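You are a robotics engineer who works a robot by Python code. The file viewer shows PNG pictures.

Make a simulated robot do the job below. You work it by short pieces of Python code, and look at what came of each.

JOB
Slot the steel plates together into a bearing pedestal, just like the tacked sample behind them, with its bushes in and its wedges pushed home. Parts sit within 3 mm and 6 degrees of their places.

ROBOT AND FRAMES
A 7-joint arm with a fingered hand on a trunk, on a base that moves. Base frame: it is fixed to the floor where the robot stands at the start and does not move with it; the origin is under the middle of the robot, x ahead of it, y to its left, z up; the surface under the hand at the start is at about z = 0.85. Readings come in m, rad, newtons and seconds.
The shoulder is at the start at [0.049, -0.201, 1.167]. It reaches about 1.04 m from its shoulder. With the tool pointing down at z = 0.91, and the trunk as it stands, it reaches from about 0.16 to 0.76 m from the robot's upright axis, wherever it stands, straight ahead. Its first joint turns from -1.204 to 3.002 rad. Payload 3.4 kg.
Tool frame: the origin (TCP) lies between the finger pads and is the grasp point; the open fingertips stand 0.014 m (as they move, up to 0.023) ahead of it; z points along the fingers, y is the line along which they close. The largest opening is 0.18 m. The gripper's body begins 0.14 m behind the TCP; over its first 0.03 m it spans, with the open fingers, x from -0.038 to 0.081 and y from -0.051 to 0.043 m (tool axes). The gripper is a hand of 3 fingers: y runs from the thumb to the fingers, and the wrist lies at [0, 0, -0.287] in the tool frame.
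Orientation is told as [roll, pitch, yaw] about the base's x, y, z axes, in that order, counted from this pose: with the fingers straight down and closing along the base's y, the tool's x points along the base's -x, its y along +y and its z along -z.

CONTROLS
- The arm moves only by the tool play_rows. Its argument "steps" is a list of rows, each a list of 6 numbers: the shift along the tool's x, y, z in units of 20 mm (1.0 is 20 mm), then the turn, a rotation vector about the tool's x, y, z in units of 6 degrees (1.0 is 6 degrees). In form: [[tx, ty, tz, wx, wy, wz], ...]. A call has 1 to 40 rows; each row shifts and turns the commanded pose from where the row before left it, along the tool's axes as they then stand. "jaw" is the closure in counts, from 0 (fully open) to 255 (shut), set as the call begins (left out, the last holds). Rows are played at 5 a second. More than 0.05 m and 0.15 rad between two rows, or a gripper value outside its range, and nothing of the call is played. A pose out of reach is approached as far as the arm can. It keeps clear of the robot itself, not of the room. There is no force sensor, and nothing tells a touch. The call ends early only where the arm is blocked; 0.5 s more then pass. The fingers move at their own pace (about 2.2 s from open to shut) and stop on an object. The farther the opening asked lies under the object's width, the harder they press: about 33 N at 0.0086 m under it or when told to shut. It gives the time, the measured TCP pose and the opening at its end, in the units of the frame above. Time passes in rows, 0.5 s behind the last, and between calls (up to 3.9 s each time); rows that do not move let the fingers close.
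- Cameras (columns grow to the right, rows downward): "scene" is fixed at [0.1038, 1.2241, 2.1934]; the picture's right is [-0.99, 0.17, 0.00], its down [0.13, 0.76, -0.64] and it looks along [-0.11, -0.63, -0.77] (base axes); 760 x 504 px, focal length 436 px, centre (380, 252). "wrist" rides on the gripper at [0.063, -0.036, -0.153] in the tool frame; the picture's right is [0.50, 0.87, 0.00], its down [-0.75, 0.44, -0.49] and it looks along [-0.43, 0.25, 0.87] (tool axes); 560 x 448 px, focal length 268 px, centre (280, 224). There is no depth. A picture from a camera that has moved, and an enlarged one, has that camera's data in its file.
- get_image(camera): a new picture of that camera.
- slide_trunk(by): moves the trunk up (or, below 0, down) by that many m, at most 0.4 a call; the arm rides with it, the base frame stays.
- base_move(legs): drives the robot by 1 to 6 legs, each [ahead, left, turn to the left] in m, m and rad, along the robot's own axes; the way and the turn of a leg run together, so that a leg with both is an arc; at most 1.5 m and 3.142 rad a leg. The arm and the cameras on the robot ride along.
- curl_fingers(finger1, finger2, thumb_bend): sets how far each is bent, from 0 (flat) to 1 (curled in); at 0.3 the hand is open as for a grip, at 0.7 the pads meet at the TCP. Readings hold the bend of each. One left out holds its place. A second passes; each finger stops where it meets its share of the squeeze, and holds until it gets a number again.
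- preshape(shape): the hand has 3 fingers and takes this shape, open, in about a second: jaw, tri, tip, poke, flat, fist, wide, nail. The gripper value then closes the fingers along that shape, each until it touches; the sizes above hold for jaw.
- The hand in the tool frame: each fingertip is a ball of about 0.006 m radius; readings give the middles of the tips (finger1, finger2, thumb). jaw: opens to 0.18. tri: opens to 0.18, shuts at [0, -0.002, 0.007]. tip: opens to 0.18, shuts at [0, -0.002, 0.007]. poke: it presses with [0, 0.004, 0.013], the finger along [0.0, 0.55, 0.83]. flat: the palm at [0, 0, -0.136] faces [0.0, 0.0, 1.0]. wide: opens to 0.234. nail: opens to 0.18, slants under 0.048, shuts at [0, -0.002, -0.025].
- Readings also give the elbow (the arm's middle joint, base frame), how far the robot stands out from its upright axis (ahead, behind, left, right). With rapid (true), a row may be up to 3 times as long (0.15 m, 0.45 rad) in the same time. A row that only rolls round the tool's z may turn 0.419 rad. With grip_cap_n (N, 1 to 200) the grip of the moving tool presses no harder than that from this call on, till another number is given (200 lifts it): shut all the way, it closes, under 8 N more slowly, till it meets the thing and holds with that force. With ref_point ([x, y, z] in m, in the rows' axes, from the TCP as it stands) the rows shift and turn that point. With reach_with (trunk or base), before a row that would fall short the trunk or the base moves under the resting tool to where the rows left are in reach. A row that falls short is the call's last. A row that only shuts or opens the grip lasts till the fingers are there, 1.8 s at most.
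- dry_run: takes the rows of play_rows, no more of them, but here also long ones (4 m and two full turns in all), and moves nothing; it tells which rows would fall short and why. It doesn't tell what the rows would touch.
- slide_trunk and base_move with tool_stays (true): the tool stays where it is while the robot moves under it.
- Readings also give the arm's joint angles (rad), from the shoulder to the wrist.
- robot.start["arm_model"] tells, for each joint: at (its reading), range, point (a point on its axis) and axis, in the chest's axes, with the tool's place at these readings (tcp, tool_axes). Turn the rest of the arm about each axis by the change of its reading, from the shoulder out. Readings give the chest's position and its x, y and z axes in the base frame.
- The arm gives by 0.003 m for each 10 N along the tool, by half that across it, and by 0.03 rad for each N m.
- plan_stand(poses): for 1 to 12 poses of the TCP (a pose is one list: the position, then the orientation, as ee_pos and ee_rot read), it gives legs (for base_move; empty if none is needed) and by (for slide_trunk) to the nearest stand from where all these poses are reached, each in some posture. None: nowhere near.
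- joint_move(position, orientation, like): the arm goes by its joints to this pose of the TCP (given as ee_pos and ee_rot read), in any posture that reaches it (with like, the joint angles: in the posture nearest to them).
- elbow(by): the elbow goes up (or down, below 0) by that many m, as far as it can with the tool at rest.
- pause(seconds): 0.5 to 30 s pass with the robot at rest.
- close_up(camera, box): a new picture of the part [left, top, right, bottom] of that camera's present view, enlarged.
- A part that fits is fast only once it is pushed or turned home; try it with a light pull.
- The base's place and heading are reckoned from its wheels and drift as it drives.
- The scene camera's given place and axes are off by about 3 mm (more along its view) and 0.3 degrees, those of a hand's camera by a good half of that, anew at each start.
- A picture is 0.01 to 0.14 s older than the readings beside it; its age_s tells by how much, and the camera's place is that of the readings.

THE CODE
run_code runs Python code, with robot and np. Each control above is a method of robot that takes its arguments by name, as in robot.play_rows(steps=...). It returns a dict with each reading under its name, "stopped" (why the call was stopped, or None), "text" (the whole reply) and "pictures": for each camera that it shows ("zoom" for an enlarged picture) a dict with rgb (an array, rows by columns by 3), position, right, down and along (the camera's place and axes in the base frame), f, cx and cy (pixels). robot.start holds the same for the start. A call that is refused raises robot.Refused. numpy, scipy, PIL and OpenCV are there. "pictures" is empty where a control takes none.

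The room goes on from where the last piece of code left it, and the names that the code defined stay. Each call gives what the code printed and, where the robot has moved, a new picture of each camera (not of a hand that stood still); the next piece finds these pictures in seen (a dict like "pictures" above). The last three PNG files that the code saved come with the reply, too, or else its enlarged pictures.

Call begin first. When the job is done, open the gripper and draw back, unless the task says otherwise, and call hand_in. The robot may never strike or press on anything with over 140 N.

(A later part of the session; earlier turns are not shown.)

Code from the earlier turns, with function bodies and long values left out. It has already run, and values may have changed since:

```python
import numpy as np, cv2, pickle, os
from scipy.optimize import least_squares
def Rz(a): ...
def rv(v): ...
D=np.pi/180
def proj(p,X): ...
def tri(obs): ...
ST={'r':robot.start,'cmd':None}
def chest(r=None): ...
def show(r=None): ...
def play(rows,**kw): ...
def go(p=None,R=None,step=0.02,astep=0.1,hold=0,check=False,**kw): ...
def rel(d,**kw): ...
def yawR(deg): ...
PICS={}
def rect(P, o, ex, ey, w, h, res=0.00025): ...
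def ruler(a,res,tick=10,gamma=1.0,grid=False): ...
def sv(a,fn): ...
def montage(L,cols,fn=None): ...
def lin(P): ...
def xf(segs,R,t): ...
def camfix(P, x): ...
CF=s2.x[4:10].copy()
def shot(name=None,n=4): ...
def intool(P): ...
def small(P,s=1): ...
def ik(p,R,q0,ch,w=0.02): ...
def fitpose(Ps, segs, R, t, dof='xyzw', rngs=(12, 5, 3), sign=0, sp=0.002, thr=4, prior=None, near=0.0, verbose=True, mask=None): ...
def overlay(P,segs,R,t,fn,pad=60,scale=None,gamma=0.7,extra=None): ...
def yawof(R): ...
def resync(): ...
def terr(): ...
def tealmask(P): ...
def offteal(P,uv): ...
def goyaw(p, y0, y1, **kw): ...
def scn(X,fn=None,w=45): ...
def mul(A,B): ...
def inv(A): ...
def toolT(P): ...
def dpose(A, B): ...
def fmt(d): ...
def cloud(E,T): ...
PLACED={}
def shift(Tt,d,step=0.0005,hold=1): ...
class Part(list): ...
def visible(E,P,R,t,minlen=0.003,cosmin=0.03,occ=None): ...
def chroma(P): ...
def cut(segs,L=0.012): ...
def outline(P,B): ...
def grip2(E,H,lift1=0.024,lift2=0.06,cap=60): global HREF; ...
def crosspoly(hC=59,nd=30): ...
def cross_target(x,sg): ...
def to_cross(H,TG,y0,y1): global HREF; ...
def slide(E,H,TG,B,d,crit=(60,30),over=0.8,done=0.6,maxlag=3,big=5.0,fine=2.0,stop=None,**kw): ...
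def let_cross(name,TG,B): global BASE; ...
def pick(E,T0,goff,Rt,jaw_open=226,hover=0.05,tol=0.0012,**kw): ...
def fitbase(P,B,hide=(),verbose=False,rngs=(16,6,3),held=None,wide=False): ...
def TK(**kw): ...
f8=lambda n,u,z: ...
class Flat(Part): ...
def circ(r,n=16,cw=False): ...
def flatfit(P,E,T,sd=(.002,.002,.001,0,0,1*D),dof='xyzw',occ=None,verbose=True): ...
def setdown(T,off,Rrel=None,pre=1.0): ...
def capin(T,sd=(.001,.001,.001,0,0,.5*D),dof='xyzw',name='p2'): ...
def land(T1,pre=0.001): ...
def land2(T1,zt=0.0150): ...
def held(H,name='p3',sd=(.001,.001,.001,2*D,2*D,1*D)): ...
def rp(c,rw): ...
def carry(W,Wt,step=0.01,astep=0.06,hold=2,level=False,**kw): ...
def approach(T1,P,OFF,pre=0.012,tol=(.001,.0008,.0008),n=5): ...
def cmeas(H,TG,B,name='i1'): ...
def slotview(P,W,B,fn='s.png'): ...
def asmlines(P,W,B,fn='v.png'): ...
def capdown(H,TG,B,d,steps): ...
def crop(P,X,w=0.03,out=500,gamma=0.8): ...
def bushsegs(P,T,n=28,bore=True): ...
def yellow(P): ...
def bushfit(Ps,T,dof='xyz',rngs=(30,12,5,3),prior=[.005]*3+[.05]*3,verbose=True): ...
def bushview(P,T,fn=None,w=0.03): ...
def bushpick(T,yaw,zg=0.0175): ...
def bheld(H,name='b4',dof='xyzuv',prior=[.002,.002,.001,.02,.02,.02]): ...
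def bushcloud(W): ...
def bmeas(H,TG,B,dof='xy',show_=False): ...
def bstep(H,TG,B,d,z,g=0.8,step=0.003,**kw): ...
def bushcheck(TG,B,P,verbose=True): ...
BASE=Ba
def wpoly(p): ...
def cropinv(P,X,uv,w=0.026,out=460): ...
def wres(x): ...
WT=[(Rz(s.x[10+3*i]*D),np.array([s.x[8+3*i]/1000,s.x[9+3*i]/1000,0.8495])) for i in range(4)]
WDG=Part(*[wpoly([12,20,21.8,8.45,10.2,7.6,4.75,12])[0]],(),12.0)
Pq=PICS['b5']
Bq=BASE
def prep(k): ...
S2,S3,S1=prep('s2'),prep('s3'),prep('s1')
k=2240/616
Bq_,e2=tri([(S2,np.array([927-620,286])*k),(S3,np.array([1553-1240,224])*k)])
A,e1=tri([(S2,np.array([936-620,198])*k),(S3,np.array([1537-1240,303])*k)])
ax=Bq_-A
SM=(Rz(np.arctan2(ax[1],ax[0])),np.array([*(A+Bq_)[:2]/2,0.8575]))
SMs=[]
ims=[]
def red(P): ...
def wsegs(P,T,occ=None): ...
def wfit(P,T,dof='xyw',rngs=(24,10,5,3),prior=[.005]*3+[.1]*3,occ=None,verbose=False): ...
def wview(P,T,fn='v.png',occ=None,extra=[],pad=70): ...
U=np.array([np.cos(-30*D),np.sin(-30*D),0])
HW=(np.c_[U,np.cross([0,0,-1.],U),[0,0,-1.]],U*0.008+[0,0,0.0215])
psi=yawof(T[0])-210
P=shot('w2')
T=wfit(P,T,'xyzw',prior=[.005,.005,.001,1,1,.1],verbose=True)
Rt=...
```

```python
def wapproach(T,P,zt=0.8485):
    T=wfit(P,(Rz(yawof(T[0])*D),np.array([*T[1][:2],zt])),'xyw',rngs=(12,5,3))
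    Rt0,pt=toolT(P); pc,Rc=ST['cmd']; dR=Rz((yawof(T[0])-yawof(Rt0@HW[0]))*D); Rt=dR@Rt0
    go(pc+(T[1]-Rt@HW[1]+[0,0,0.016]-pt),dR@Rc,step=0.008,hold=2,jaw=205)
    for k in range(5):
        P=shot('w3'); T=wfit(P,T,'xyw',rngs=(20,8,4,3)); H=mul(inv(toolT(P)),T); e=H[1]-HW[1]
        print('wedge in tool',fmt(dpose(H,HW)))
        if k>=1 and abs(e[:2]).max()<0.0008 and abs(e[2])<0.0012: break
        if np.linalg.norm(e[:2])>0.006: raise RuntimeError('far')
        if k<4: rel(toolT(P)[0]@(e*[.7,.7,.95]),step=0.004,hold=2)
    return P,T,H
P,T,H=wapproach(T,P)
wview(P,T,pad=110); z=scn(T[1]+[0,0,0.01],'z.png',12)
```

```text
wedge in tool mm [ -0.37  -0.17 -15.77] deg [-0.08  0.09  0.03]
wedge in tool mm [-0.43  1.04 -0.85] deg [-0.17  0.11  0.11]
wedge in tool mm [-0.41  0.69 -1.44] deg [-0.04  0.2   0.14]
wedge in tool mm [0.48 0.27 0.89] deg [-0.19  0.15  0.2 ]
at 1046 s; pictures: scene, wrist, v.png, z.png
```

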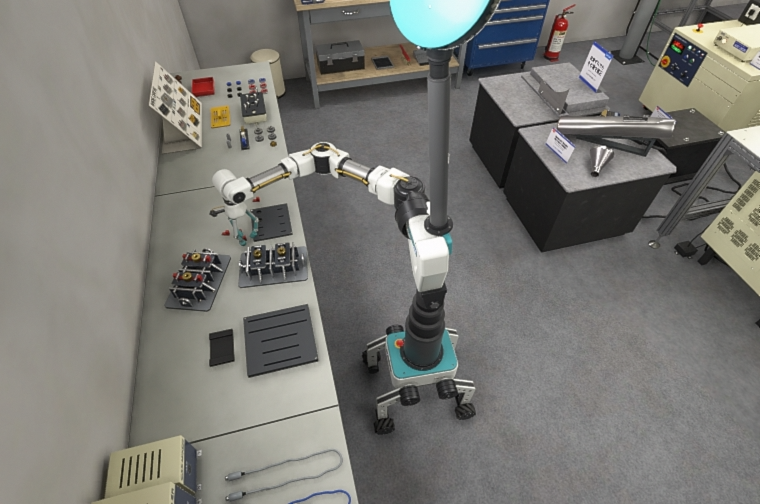

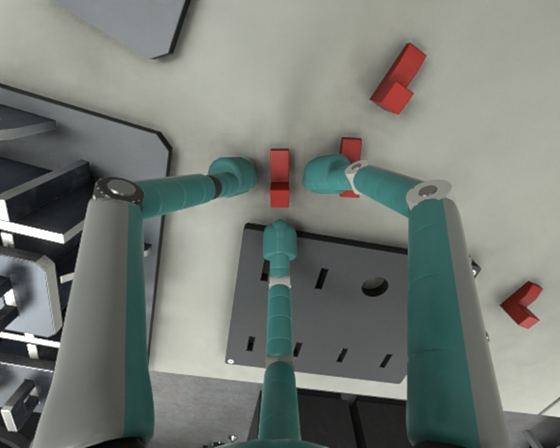

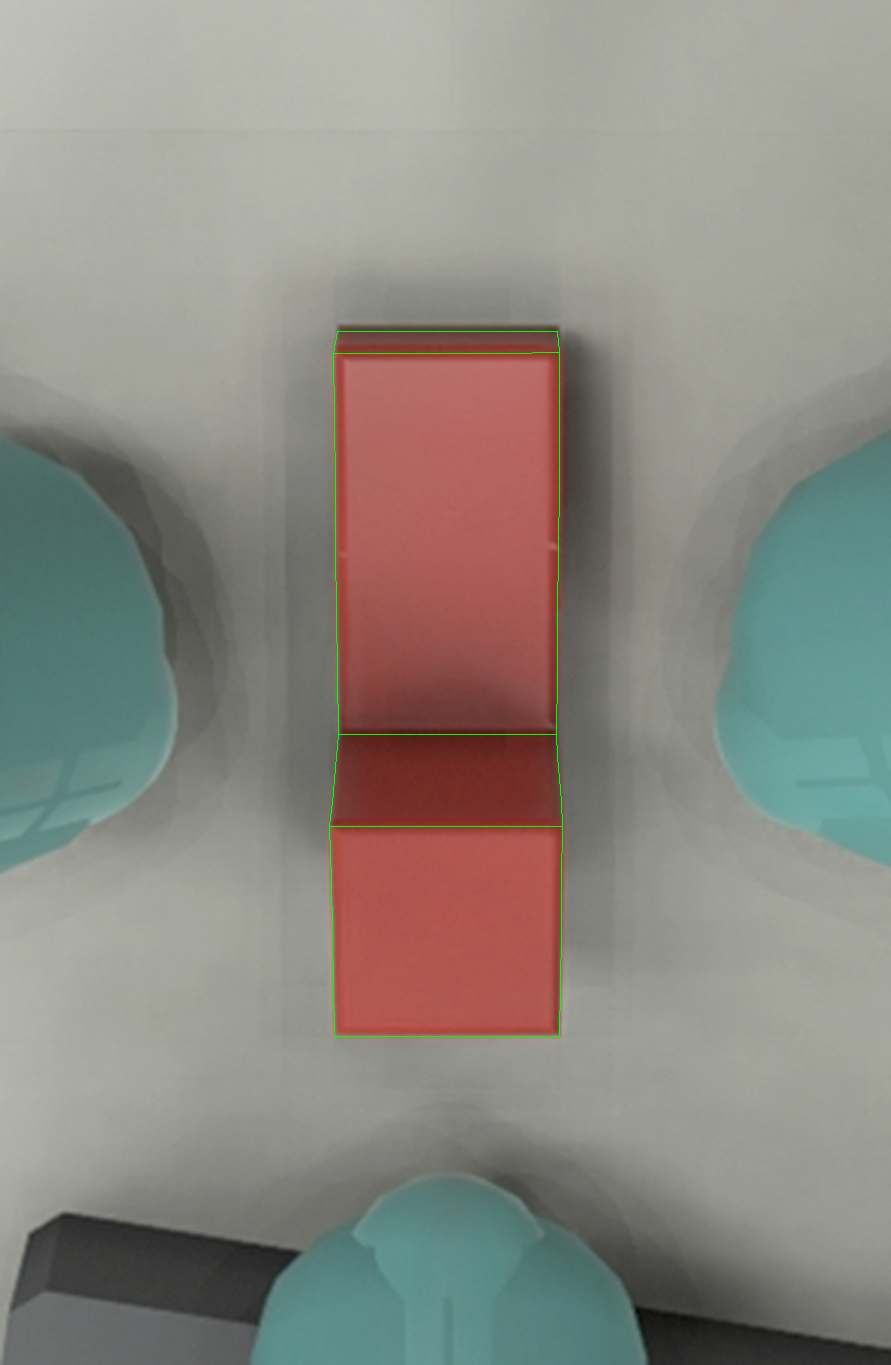

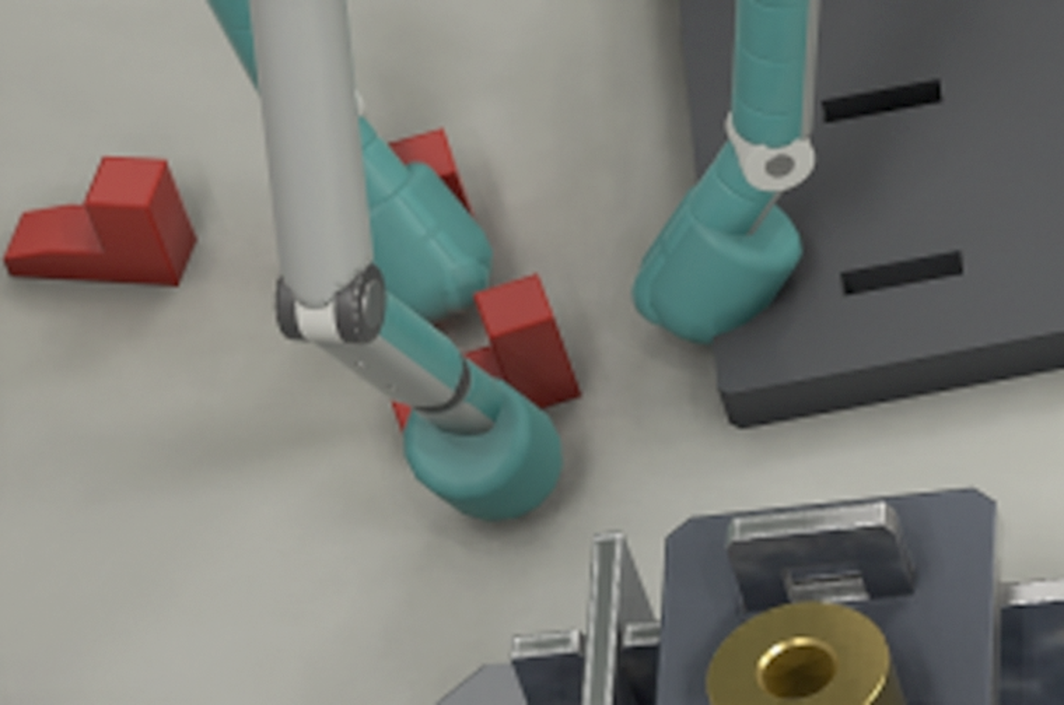

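```python
def wheld(H,name='w4',dof='xyzuvw',prior=[.002,.002,.0004,.05,.03,.1],rngs=(14,6,4,3),occ=None,P=None):
    P=P or shot(name); ST['TT']=toolT(P); h=wfit(intool(P),H,dof,rngs=rngs,prior=prior,occ=occ)
    print('wedge in hand',fmt(dpose(h,HW)),np.round(np.array(ST['r']['fingertips'])*1000,1).tolist()); return P,mul(ST['TT'],h),h
r=play([[0]*6]*5,jaw=255,grip_cap_n=4)
P,W,H=wheld(H); wview(P,W,'a.png',pad=110)
r=play([[0]*6]*3,jaw=255,grip_cap_n=12)
P,W,H=wheld(H)
rel([0,0,0.01],step=0.003); rel([0,0,0.025],step=0.01,hold=2)
P,W,H=wheld(H); wview(P,W,pad=110)
z=scn(W[1]+[0,0,0.01],'z.png',12)
```

```text
wedge in hand mm [ 1.67 -2.44  5.47] deg [-1.42  0.85 -0.54] [[11.5, 8.0, 7.8], [-7.1, 3.6, 6.4], [-0.4, -10.0, 7.4]]
wedge in hand mm [ 2.21 -2.3   6.05] deg [-0.62  1.22 -0.65] [[10.6, 8.3, 6.8], [-5.4, 3.5, 6.1], [0.5, -8.5, 7.0]]
wedge in hand mm [ 0.93 -1.9   0.53] deg [-0.13  0.64  0.2 ] [[10.8, 7.5, 7.2], [-5.3, 3.0, 5.7], [0.5, -8.5, 7.0]]
at 1052 s; pictures: scene, wrist, a.png, v.png, z.png
```

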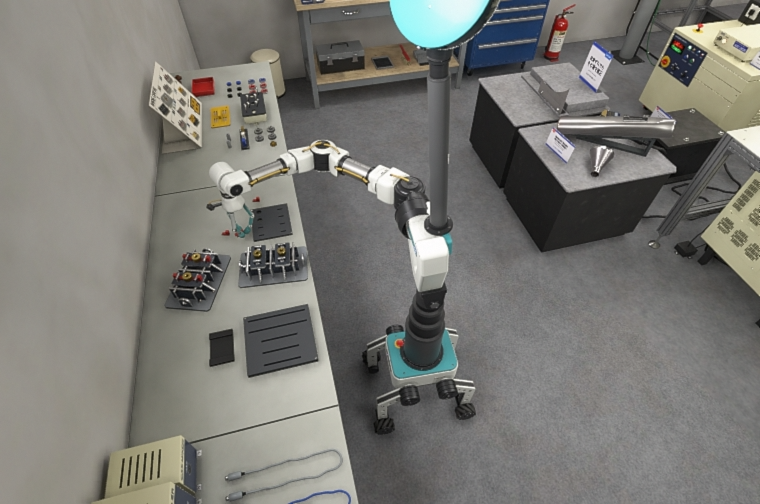

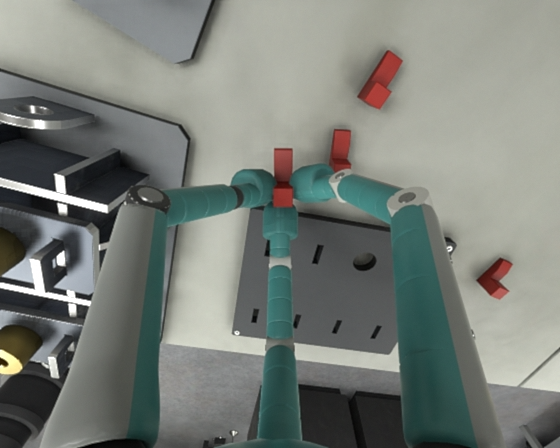

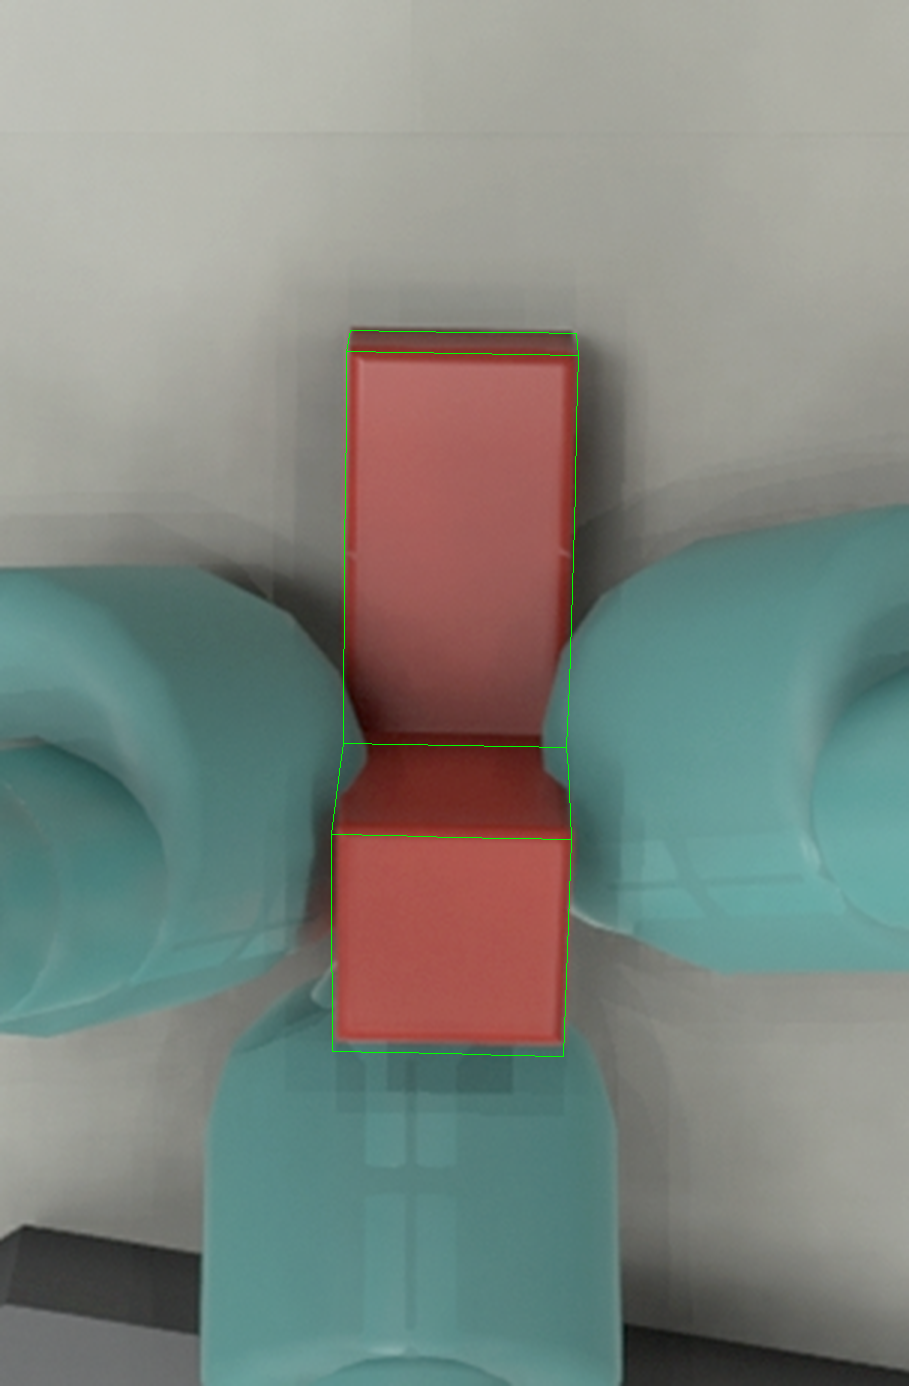

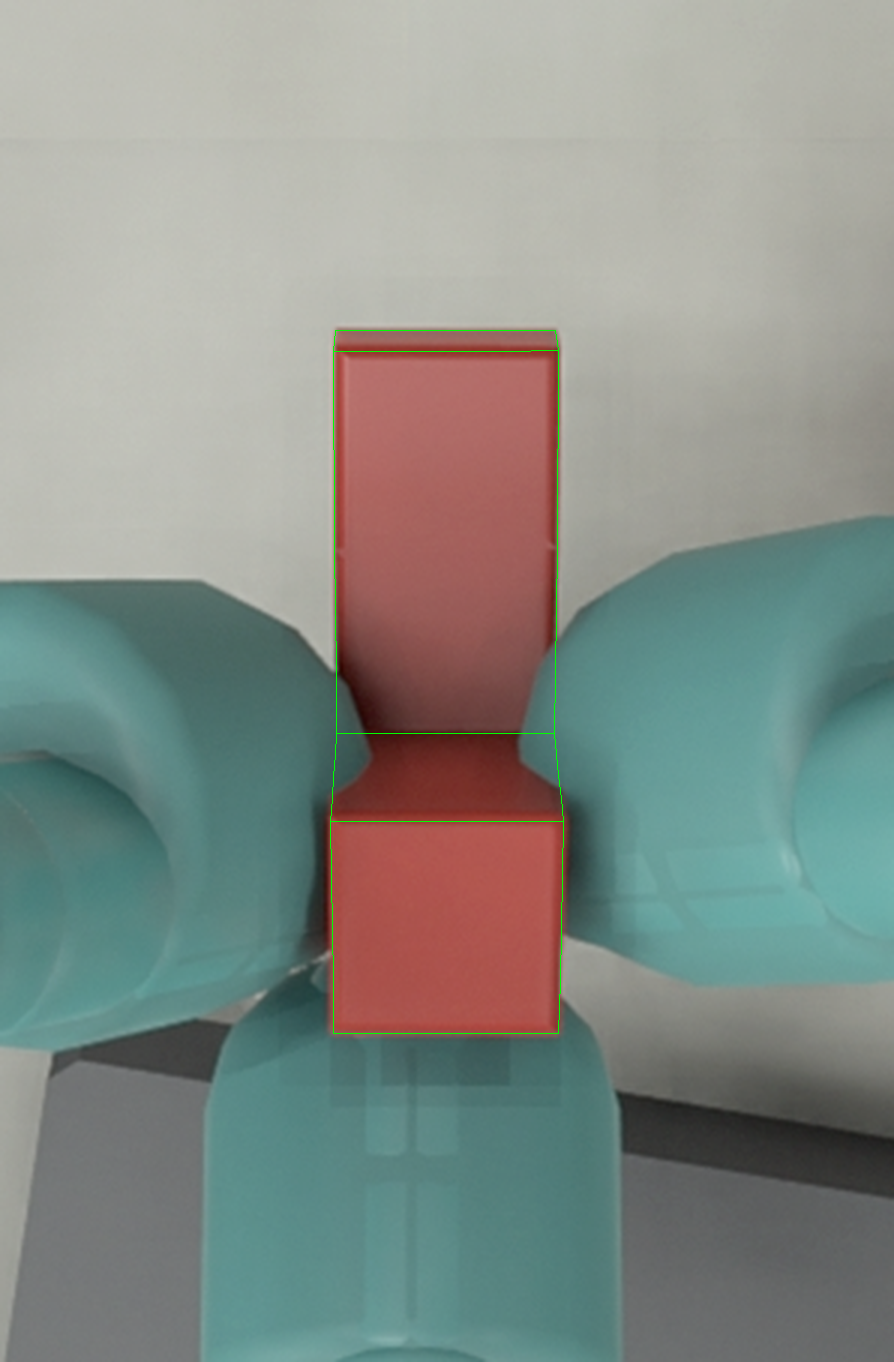

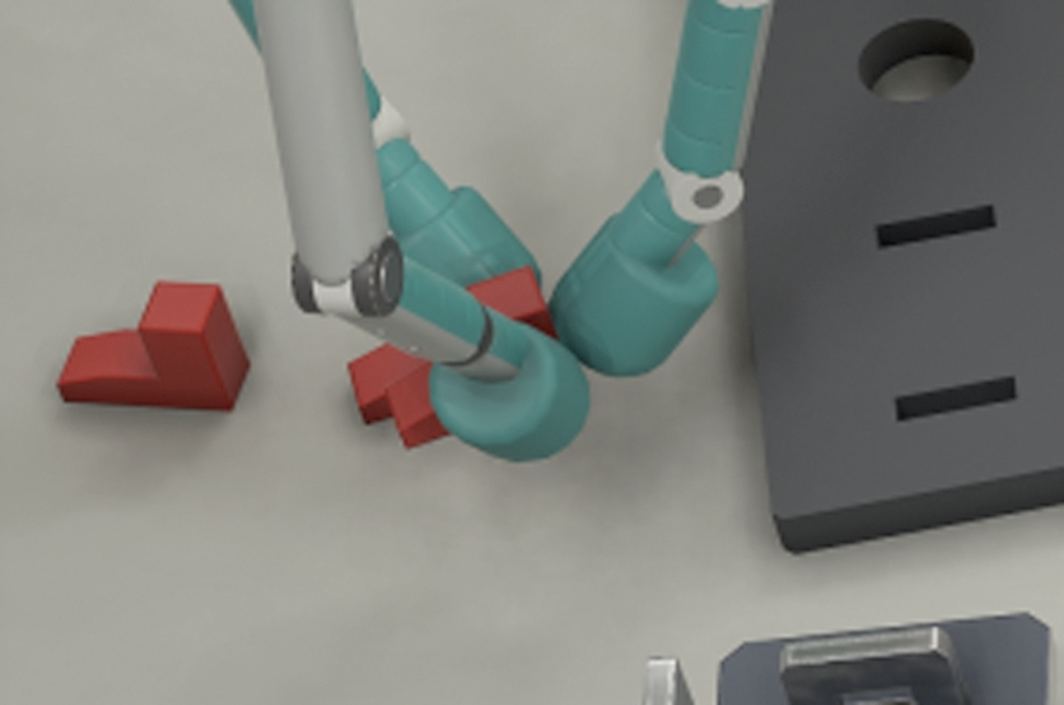

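```python
def TGW(x,s): return (Rz(-90*s*D),np.array([x/1000,s*0.038,0.065]))
WPL={}
def HID(B): return [bushcloud(mul(B,(np.eye(3),np.array([x,0,0.065])))) for x in(-.045,.045)]+[cloud(WDG,mul(B,T)) for T in WPL.values()]
def wmeas(H,TG,B,dof='xyuw',fn=None,held=True):
    P=shot('i1'); TT=toolT(P); occ=[(PLACED[k][0],mul(inv(TT),mul(B,PLACED[k][1]))) for k in('WA','WB')]
    P,W,H=wheld(H,dof=dof,occ=occ,P=P,prior=[.002,.002,.0004,.02,.02,.1])
    B=fitbase(P,B,hide=HID(B),held=(WDG,W)); Tt=mul(B,TG); d=dpose(W,Tt)
    tip=(mul(inv(Tt),W)[0]@np.array([.02,0,.002])+mul(inv(Tt),W)[1])*1000
    print('   wedge-seat',fmt(d),'tip side %.2f'%tip[1],'terr',terr()[0])
    if fn:
        occ=[(PLACED[k][0],mul(B,PLACED[k][1])) for k in('WA','WB')]; ex=[]
        for E,T in occ: ex+=[s for s in xf(visible(E,P,*T,occ=[(WDG,W)]),*T) if np.linalg.norm((s[0]+s[1])/2-Tt[1])<0.03 and min(s[0][2],s[1][2])>Tt[1][2]-0.001]
        wview(P,W,fn,occ=occ,extra=ex,pad=50)
    return P,H,W,B,(d[0],d[1],tip[1])
def back(TG,x,z): return mul(TG,(np.eye(3),np.array([-x,0,z])/1000))
H=wheld((HW[0],HW[1]+HW[0]@np.array([.001,-.0019,.0009])),dof='xyuw')[2]
TG=TGW(45,-1); Tt=mul(BASE,back(TG,24.5,12)); 
resync(); rel([0,0,0.985-ST['cmd'][0][2]],step=0.02)
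psi0=yawof(WT[0][0])-210; psi1=yawof(Tt[0])-210; print(psi0,psi1)
Rt=yawR(psi1); pg=Tt[1]-Rt@H[1]
goyaw([pg[0],pg[1],0.985],psi0,psi1); go(pg,Rt,step=0.008,hold=2); show()
P,H,W,B,d=wmeas(H,TG,BASE,fn='v.png')
z=scn(W[1],'z.png',18)
```

```text
wedge in hand mm [ 1.11 -2.2   0.9 ] deg [-1.68 -0.    0.77] [[10.8, 7.5, 7.2], [-5.3, 3.0, 5.7], [0.5, -8.5, 7.0]]
-194.65401770359827 -121.95006637480236
t 1057.9 pos [0.3674 0.0472 0.9511] rpy° [  -0.23    0.11 -121.98] w 0.0085 q [ 1.75  0.93 -1.46  1.76  1.65 -1.73  1.4 ]  
wedge in hand mm [ 1.24 -1.13  0.9 ] deg [1.35 0.02 0.33] [[10.8, 7.5, 7.2], [-5.3, 3.0, 5.7], [0.5, -8.5, 7.0]]
   wedge-seat mm [-22.36   0.56   8.  ] deg [1.28 0.07 0.27] tip side 0.61 terr [-1.1 -0.4 -2.8]
at 1058 s; pictures: scene, wrist, v.png, z.png
```

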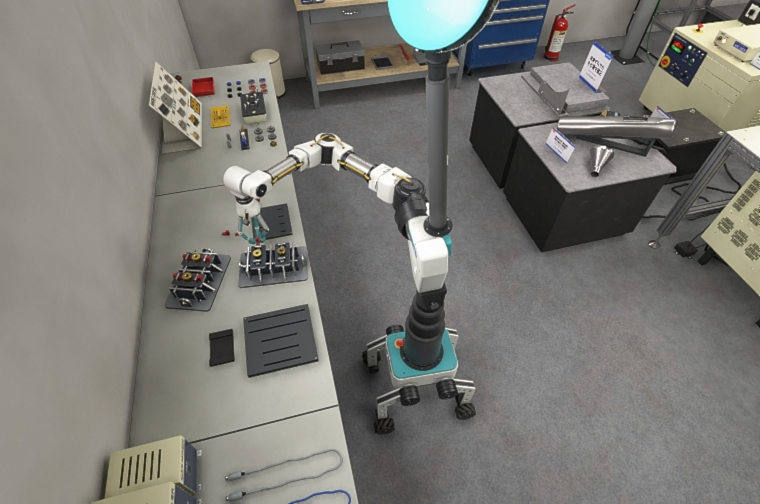

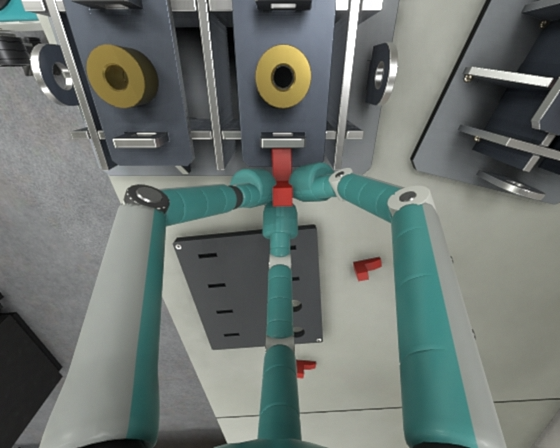

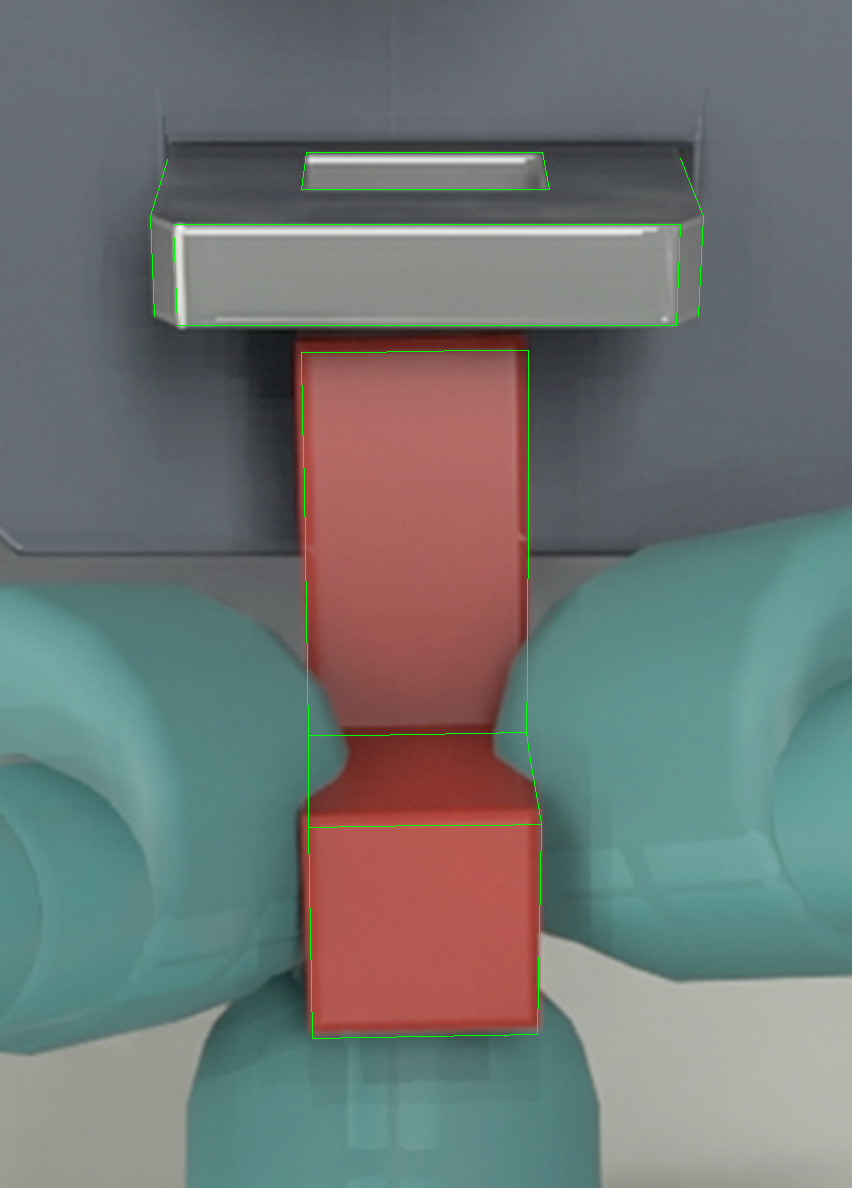

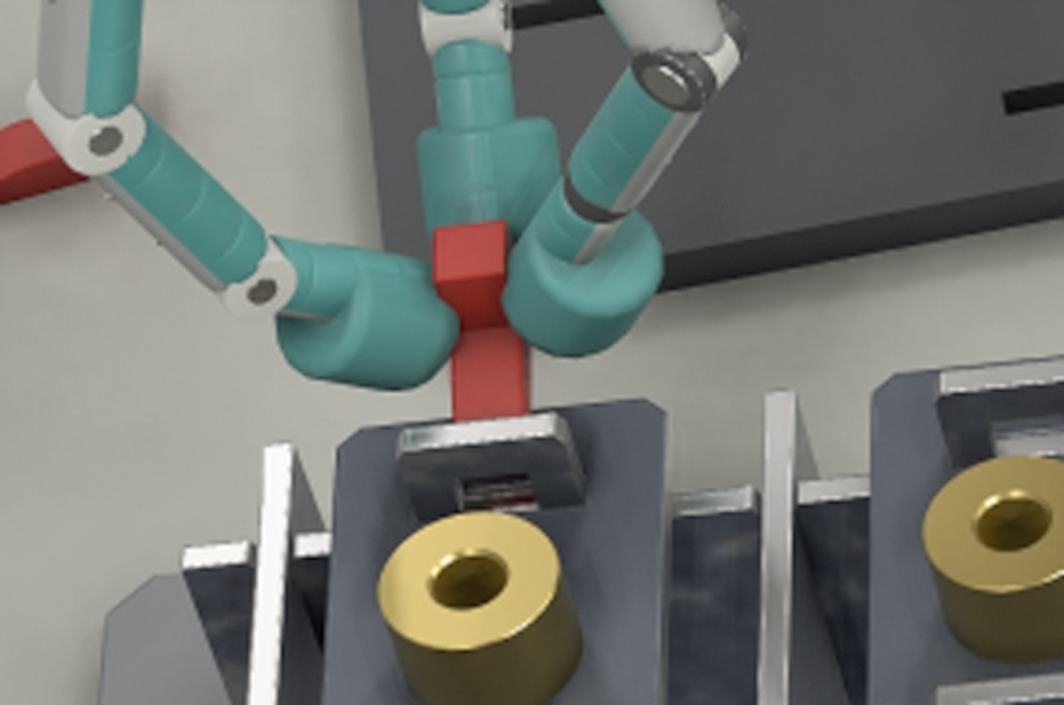

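```python
from scipy.ndimage import map_coordinates
def ztop(x): return 21.8 if x<0 else np.interp(x,[0,10.2,20],[8.45,7.6,4.75])
def redmap(P):
    if 'R2' not in P:
        a=cv2.GaussianBlur(P['rgb'].astype(np.float32),(0,0),0.8); P['R2']=np.maximum(a[...,0]-np.maximum(a[...,1],a[...,2]),0)
    return P['R2']
def cross(P,X,outward):
    # X: points along a line from inside to outside; where the redness falls to half of its value just inside
    uv=proj(P,X); v=map_coordinates(redmap(P),[uv[:,1]-.5,uv[:,0]-.5],order=1)
    if v[:8].min()<18 or v[-6:].max()>0.45*v[:8].mean(): return None
    j=np.where(v>0.45*v[:8].mean())[0].max(); lev=0.5*(v[max(j-8,0):j+1].max()+v[-6:].mean()); j=np.where(v>lev)[0].max()
    if j+1>=len(v): return None
    return outward[j]+(outward[j+1]-outward[j])*(v[j]-lev)/(v[j]-v[j+1])
def wedgefix(P,W,occ=None,verbose=False,rollp=3.0):
    for it in range(2):
        rows=[]; s=np.arange(3.5,9,0.08); wd=[]
        for x in list(np.arange(-11,-0.9,0.7))+list(np.arange(1,19.3,0.7)):
            z=ztop(x)-0.3; pt=lambda y:(np.c_[np.full_like(y,x),y,np.full_like(y,z)]/1000)@W[0].T+W[1]
            E=pt(np.array([-6.6,6.6]))
            if not all(offteal(P,u) for u in proj(P,E)) and x>0: continue
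            if any(O.blocks((E-to)@Ro,Ro.T@(np.array(P['position'])-to)).any() for O,(Ro,to) in (occ or [])): continue
            l,r_=cross(P,pt(s),s),cross(P,pt(-s),s)
            if l is None or r_ is None or abs(l+r_-12)>0.9: continue
            rows.append((x,z,(l-r_)/2)); wd.append(l+r_)
        A=np.array(rows)
        f=lambda p:np.r_[(p[0]+p[1]*D*A[:,0]-p[2]*D*A[:,1]-A[:,2])/0.06,p[2]/rollp,p[1]/5]
        p=least_squares(f,[0,0,0],loss='soft_l1').x
        s=np.arange(9.5,15,0.08); xb=[cross(P,(np.c_[-s,np.full_like(s,y),np.full_like(s,21.5)]/1000)@W[0].T+W[1],s) for y in(-4,-2,0,2,4)]; xb=[v for v in xb if v is not None]
        dx=12-np.median(xb) if xb else 0
        W=mul(W,(rv([p[2]*D,0,p[1]*D]),np.array([dx,p[0],0])/1000))
    if verbose: print('   fix: n blade',int((A[:,0]>0).sum()),'n head',int((A[:,0]<0).sum()),'width %.2f'%np.median(wd),'back',len(xb))
    return W
def wmeas(H,TG,B,fn=None,W=None):
    P=shot('i1'); TT=ST['TT']=toolT(P); W=W or mul(TT,H)
    B=fitbase(P,B,hide=HID(B),held=(WDG,W)); Tt=mul(B,TG); occ=[(PLACED[k][0],mul(B,PLACED[k][1])) for k in('WA','WB')]
    W=wedgefix(P,W,occ,verbose=True); H=mul(inv(TT),W); d=dpose(W,Tt)
    tip=(mul(inv(Tt),W)[0]@np.array([.02,0,.003])+mul(inv(Tt),W)[1])*1000
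    print('   wedge-seat',fmt(d),'tip side %.2f'%tip[1],'| in hand',fmt(dpose(H,HW)),'terr',terr()[0])
    if fn:
        ex=[]
        for E,T in occ: ex+=[s for s in xf(visible(E,P,*T,occ=[(WDG,W)]),*T) if np.linalg.norm((s[0]+s[1])/2-Tt[1])<0.03 and min(s[0][2],s[1][2])>Tt[1][2]-0.001]
        wview(P,W,fn,occ=occ,extra=ex,pad=50)
    return P,H,W,B,(d[0],d[1],tip[1])
H=(HW[0],H[1])
P,H,W,B,d=wmeas(H,TG,B)
shift(mul(B,TG),[-1.5,-d[2]*.8,2.5-d[0][2]],step=0.002,hold=2)
P,H,W,B,d=wmeas(H,TG,B,fn='v.png')
z=scn(W[1],'z.png',18)
```

```text
fix: n blade 19 n head 15 width 12.24 back 5
   wedge-seat mm [-22.11   0.32   8.01] deg [-0.06  0.05  1.38] tip side 0.81 | in hand mm [ 1.49 -1.37  0.9 ] deg [ 0.   -0.    1.44] terr [-1.1 -0.4 -2.8]
   fix: n blade 19 n head 15 width 12.24 back 5
   wedge-seat mm [-23.02  -0.46   4.11] deg [-0.1   0.07  1.44] tip side 0.05 | in hand mm [ 1.48 -1.38  0.9 ] deg [-0.06 -0.    1.51] terr [-0.7  1.  -1.4]
at 1060 s; pictures: scene, wrist, v.png, z.png
```

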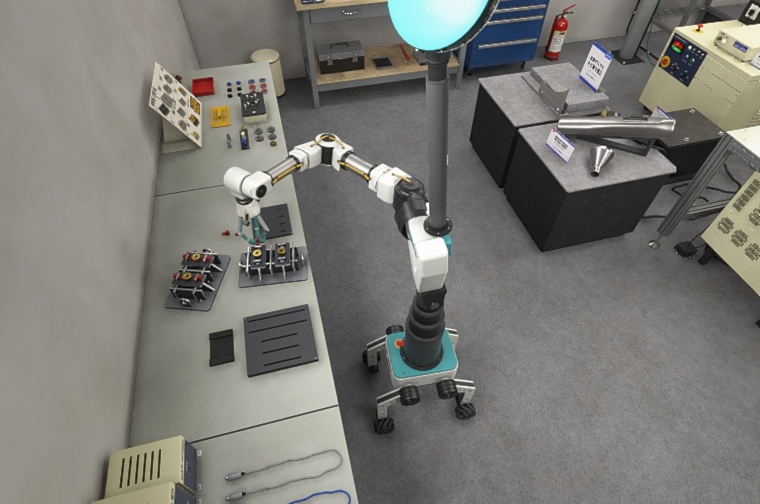

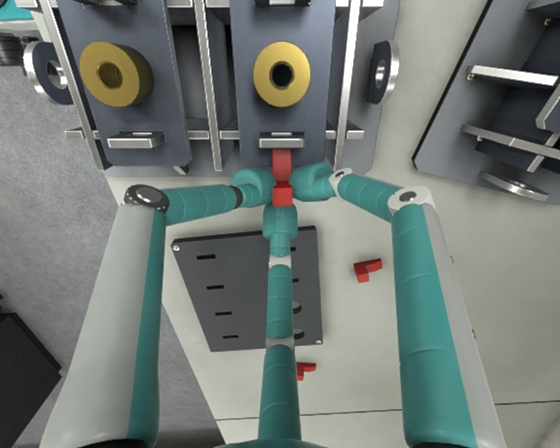

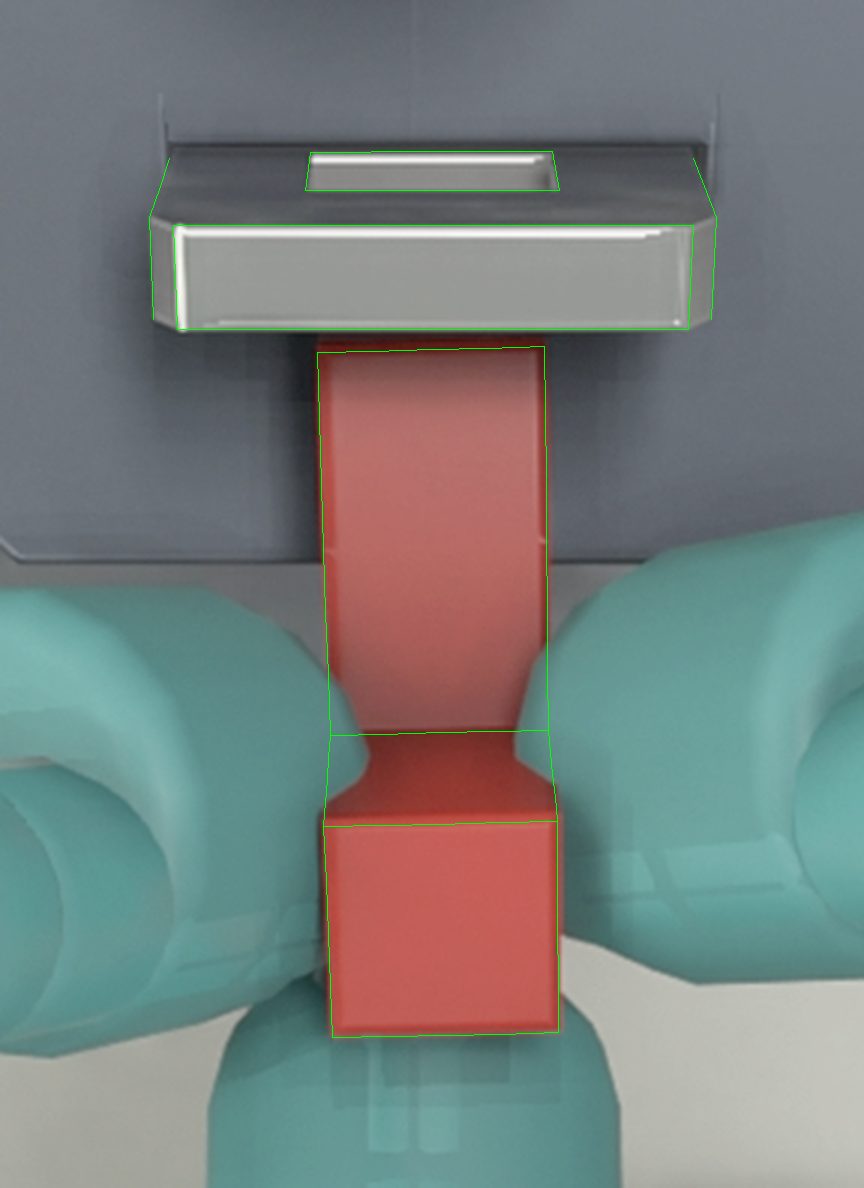

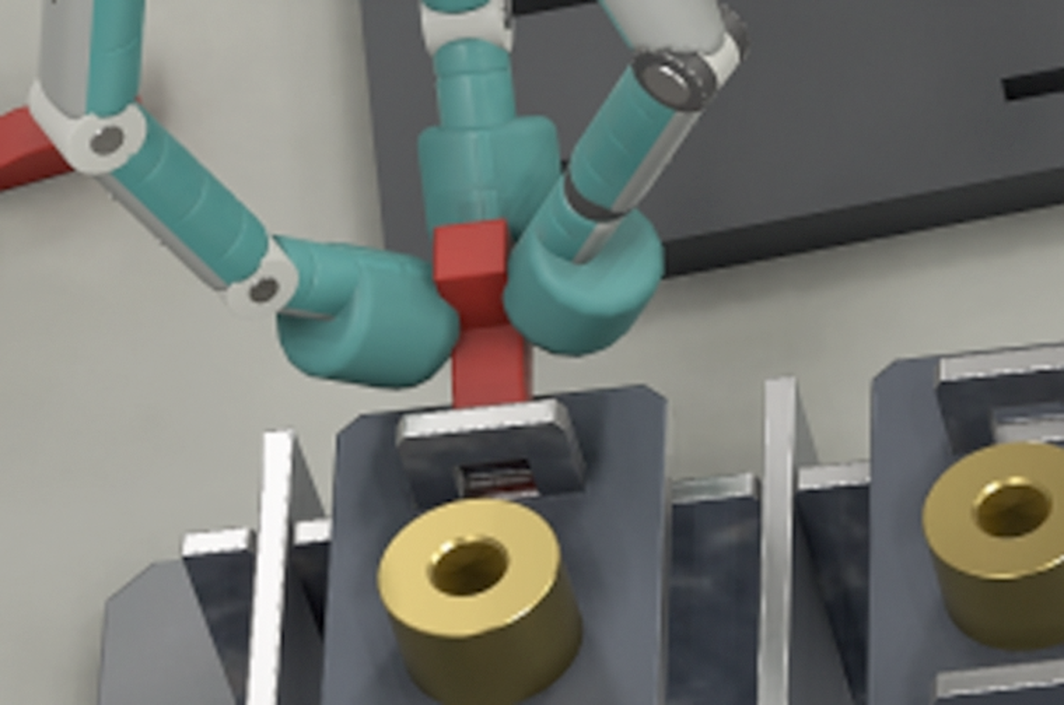

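```python
def wstep(H,TG,B,d,x,z,g=0.7,**kw):
    shift(mul(B,TG),[x-d[0][0],-d[2]*g,z-d[0][2]],step=0.001,hold=2); return wmeas(H,TG,B,**kw)
P,H,W,B,d=wstep(H,TG,B,d,-22,2.0)
for i in range(3):
    if abs(d[2])<0.35: break
    P,H,W,B,d=wstep(H,TG,B,d,-21.5,2.0,g=0.6)
P,H,W,B,d=wstep(H,TG,B,d,-18.5,2.0,g=0.5)
P,H,W,B,d=wstep(H,TG,B,d,-15.5,1.8,g=0.5,fn='v.png')
z=scn(W[1],'z.png',18)
```

```text
fix: n blade 19 n head 15 width 12.23 back 5
   wedge-seat mm [-22.76   0.25   2.45] deg [-0.17  0.04  1.48] tip side 0.77 | in hand mm [ 1.48 -1.41  0.9 ] deg [-0.1  -0.    1.54] terr [0.2 0.7 0.1]
   fix: n blade 18 n head 15 width 12.23 back 5
   wedge-seat mm [-21.7   -0.54   2.24] deg [-0.01  0.06  1.2 ] tip side -0.12 | in hand mm [ 1.46 -1.34  0.9 ] deg [0.07 0.   1.25] terr [-0.4  1.8 -0.2]
   fix: n blade 14 n head 15 width 12.20 back 5
   wedge-seat mm [-18.94  -0.57   1.54] deg [-1.9  -0.02  0.75] tip side -0.20 | in hand mm [ 1.77 -1.34  0.9 ] deg [-1.83 -0.02  0.82] terr [ 1.2 -0.1 -0.2]
   fix: n blade 7 n head 15 width 12.23 back 5
   wedge-seat mm [-14.34  -0.32   2.04] deg [-1.57 -0.    1.49] tip side 0.28 | in hand mm [ 1.86 -1.35  0.9 ] deg [-1.53 -0.01  1.54] terr [-0.6 -0.4 -1.5]
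at 1066 s; pictures: scene, wrist, v.png, z.png
```

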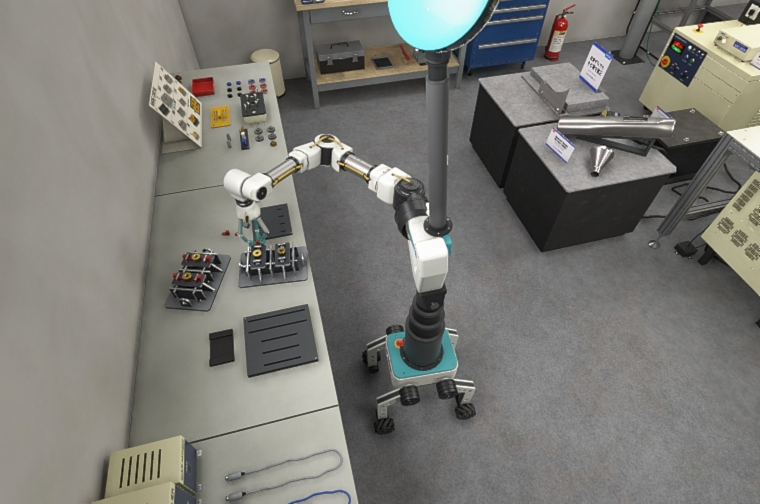

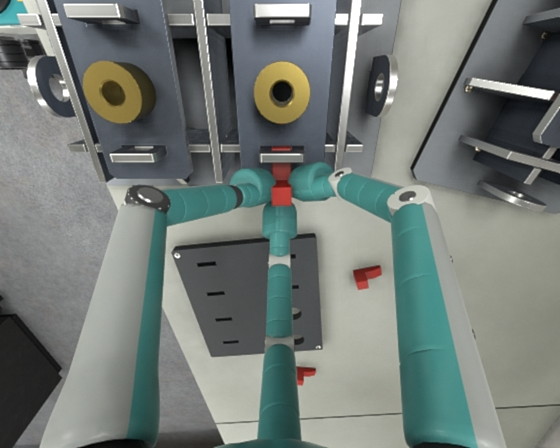

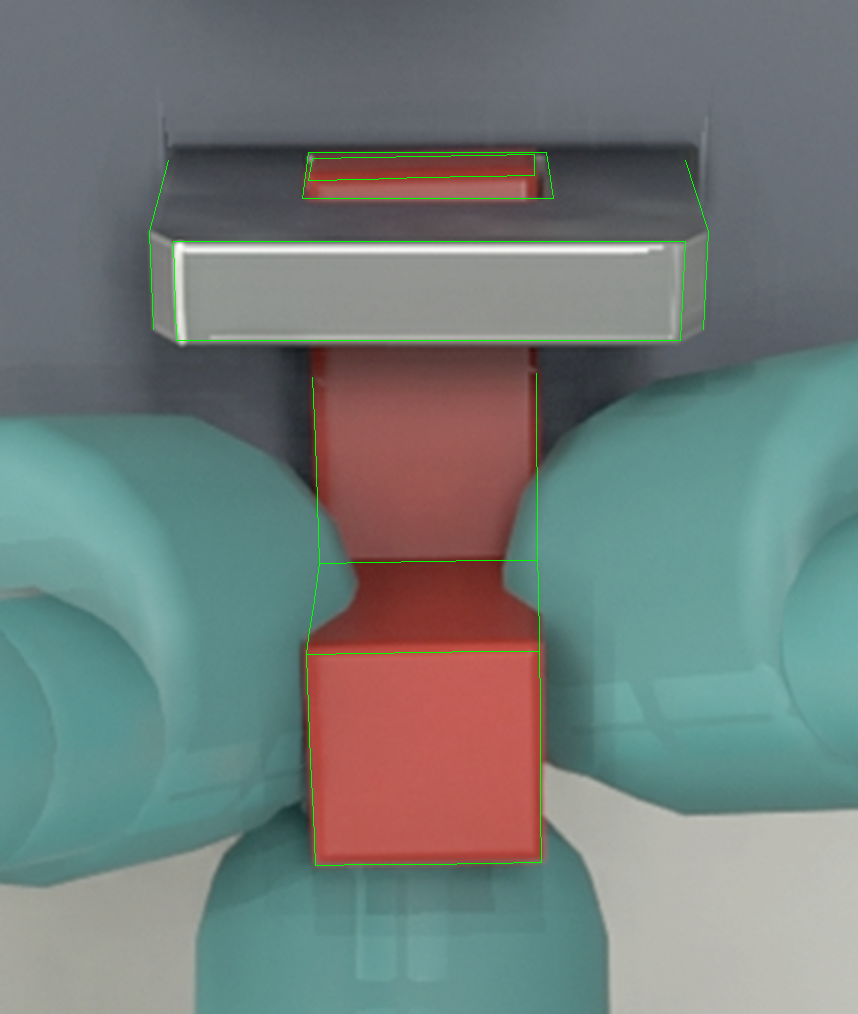

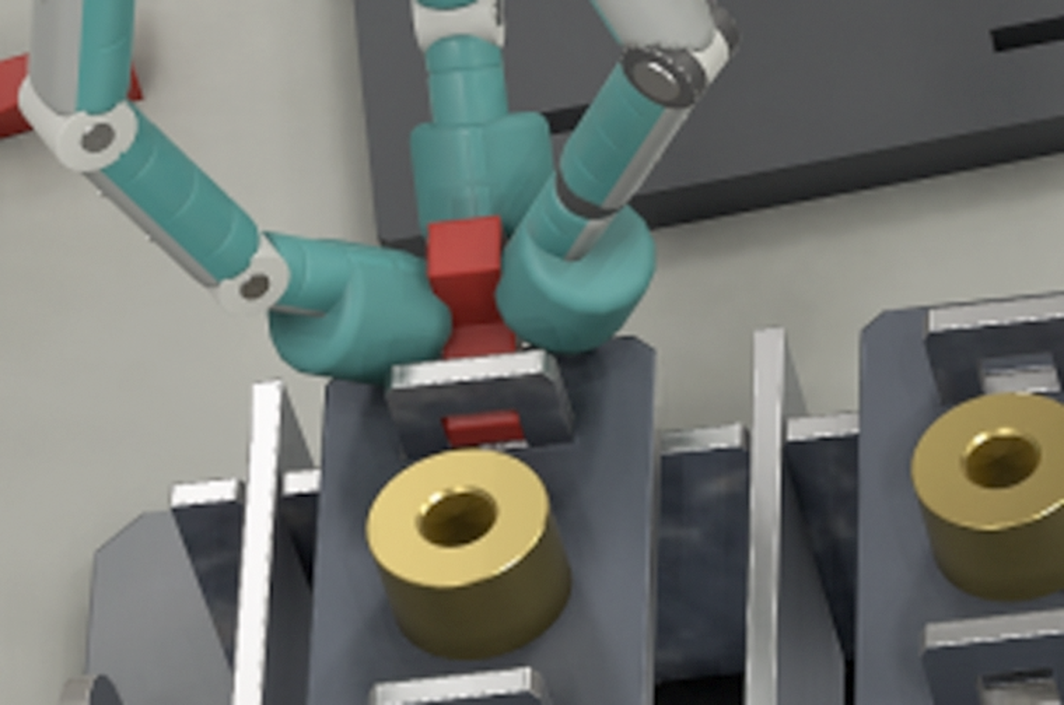

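```python
def wstep2(H,TG,B,d,x,z,**kw):
    shift(mul(B,TG),[x-d[0][0],-0.5*(d[0][1]+(-d[0][0]-2)*d[1][2]*D),z-d[0][2]],step=0.001,hold=2); return wmeas(H,TG,B,**kw)
P,H,W,B,d=wstep2(H,TG,B,d,-11,1.0)
P,H,W,B,d=wstep2(H,TG,B,d,-8,0.3,fn='a.png')
r=play([[0]*6]*3,jaw=222); print(r['fingertips'])
P,H,W,B,d=wmeas(H,TG,B)
rel([0,0,0.02],step=0.004); rel([0,0,0.008],step=0.01,hold=1)
r=play([[0]*6]*3,jaw=145); print(r['fingertips'])
W=mul(B,back(TG,-d[0][0],0))
P,H,W,B,d=wmeas(H,TG,B,fn='v.png',W=W)
z=scn(W[1],'z.png',18)
```

```text
fix: n blade 8 n head 15 width 12.22 back 5
   wedge-seat mm [-11.81  -0.35   1.73] deg [-1.71 -0.    1.74] tip side 0.35 | in hand mm [ 2.06 -1.4   0.9 ] deg [-1.67 -0.    1.8 ] terr [ 1.  -1.   0.5]
   fix: n blade 9 n head 15 width 12.26 back 5
   wedge-seat mm [-7.8  -0.2  -0.93] deg [-0.72 -0.06  1.96] tip side 0.52 | in hand mm [ 1.48 -1.22  0.9 ] deg [-0.69  0.01  2.01] terr [-1.   0.5 -0.8]
[[0.0163, 0.0094, 0.007], [-0.0153, 0.0087, 0.0069], [-0.0002, -0.0181, 0.0071]]
   fix: n blade 13 n head 15 width 12.23 back 5
   wedge-seat mm [-7.29 -0.26 -1.02] deg [-0.37 -0.14  1.72] tip side 0.36 | in hand mm [ 2.04 -1.3   0.89] deg [-0.3   0.02  1.79] terr [-1.   0.5 -0.8]
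[[0.0393, 0.0224, 0.0066], [-0.0393, 0.023, 0.0068], [0.0001, -0.0443, 0.0069]]
   fix: n blade 14 n head 15 width 12.19 back 5
   wedge-seat mm [-6.87 -0.2  -0.31] deg [-0.06  0.09  1.57] tip side 0.35 | in hand mm [  2.93  -1.55 -25.73] deg [-0.01  0.14  1.62] terr [ 0.2 -1.  -2.5]
at 1075 s; pictures: scene, wrist, a.png, v.png, z.png
```

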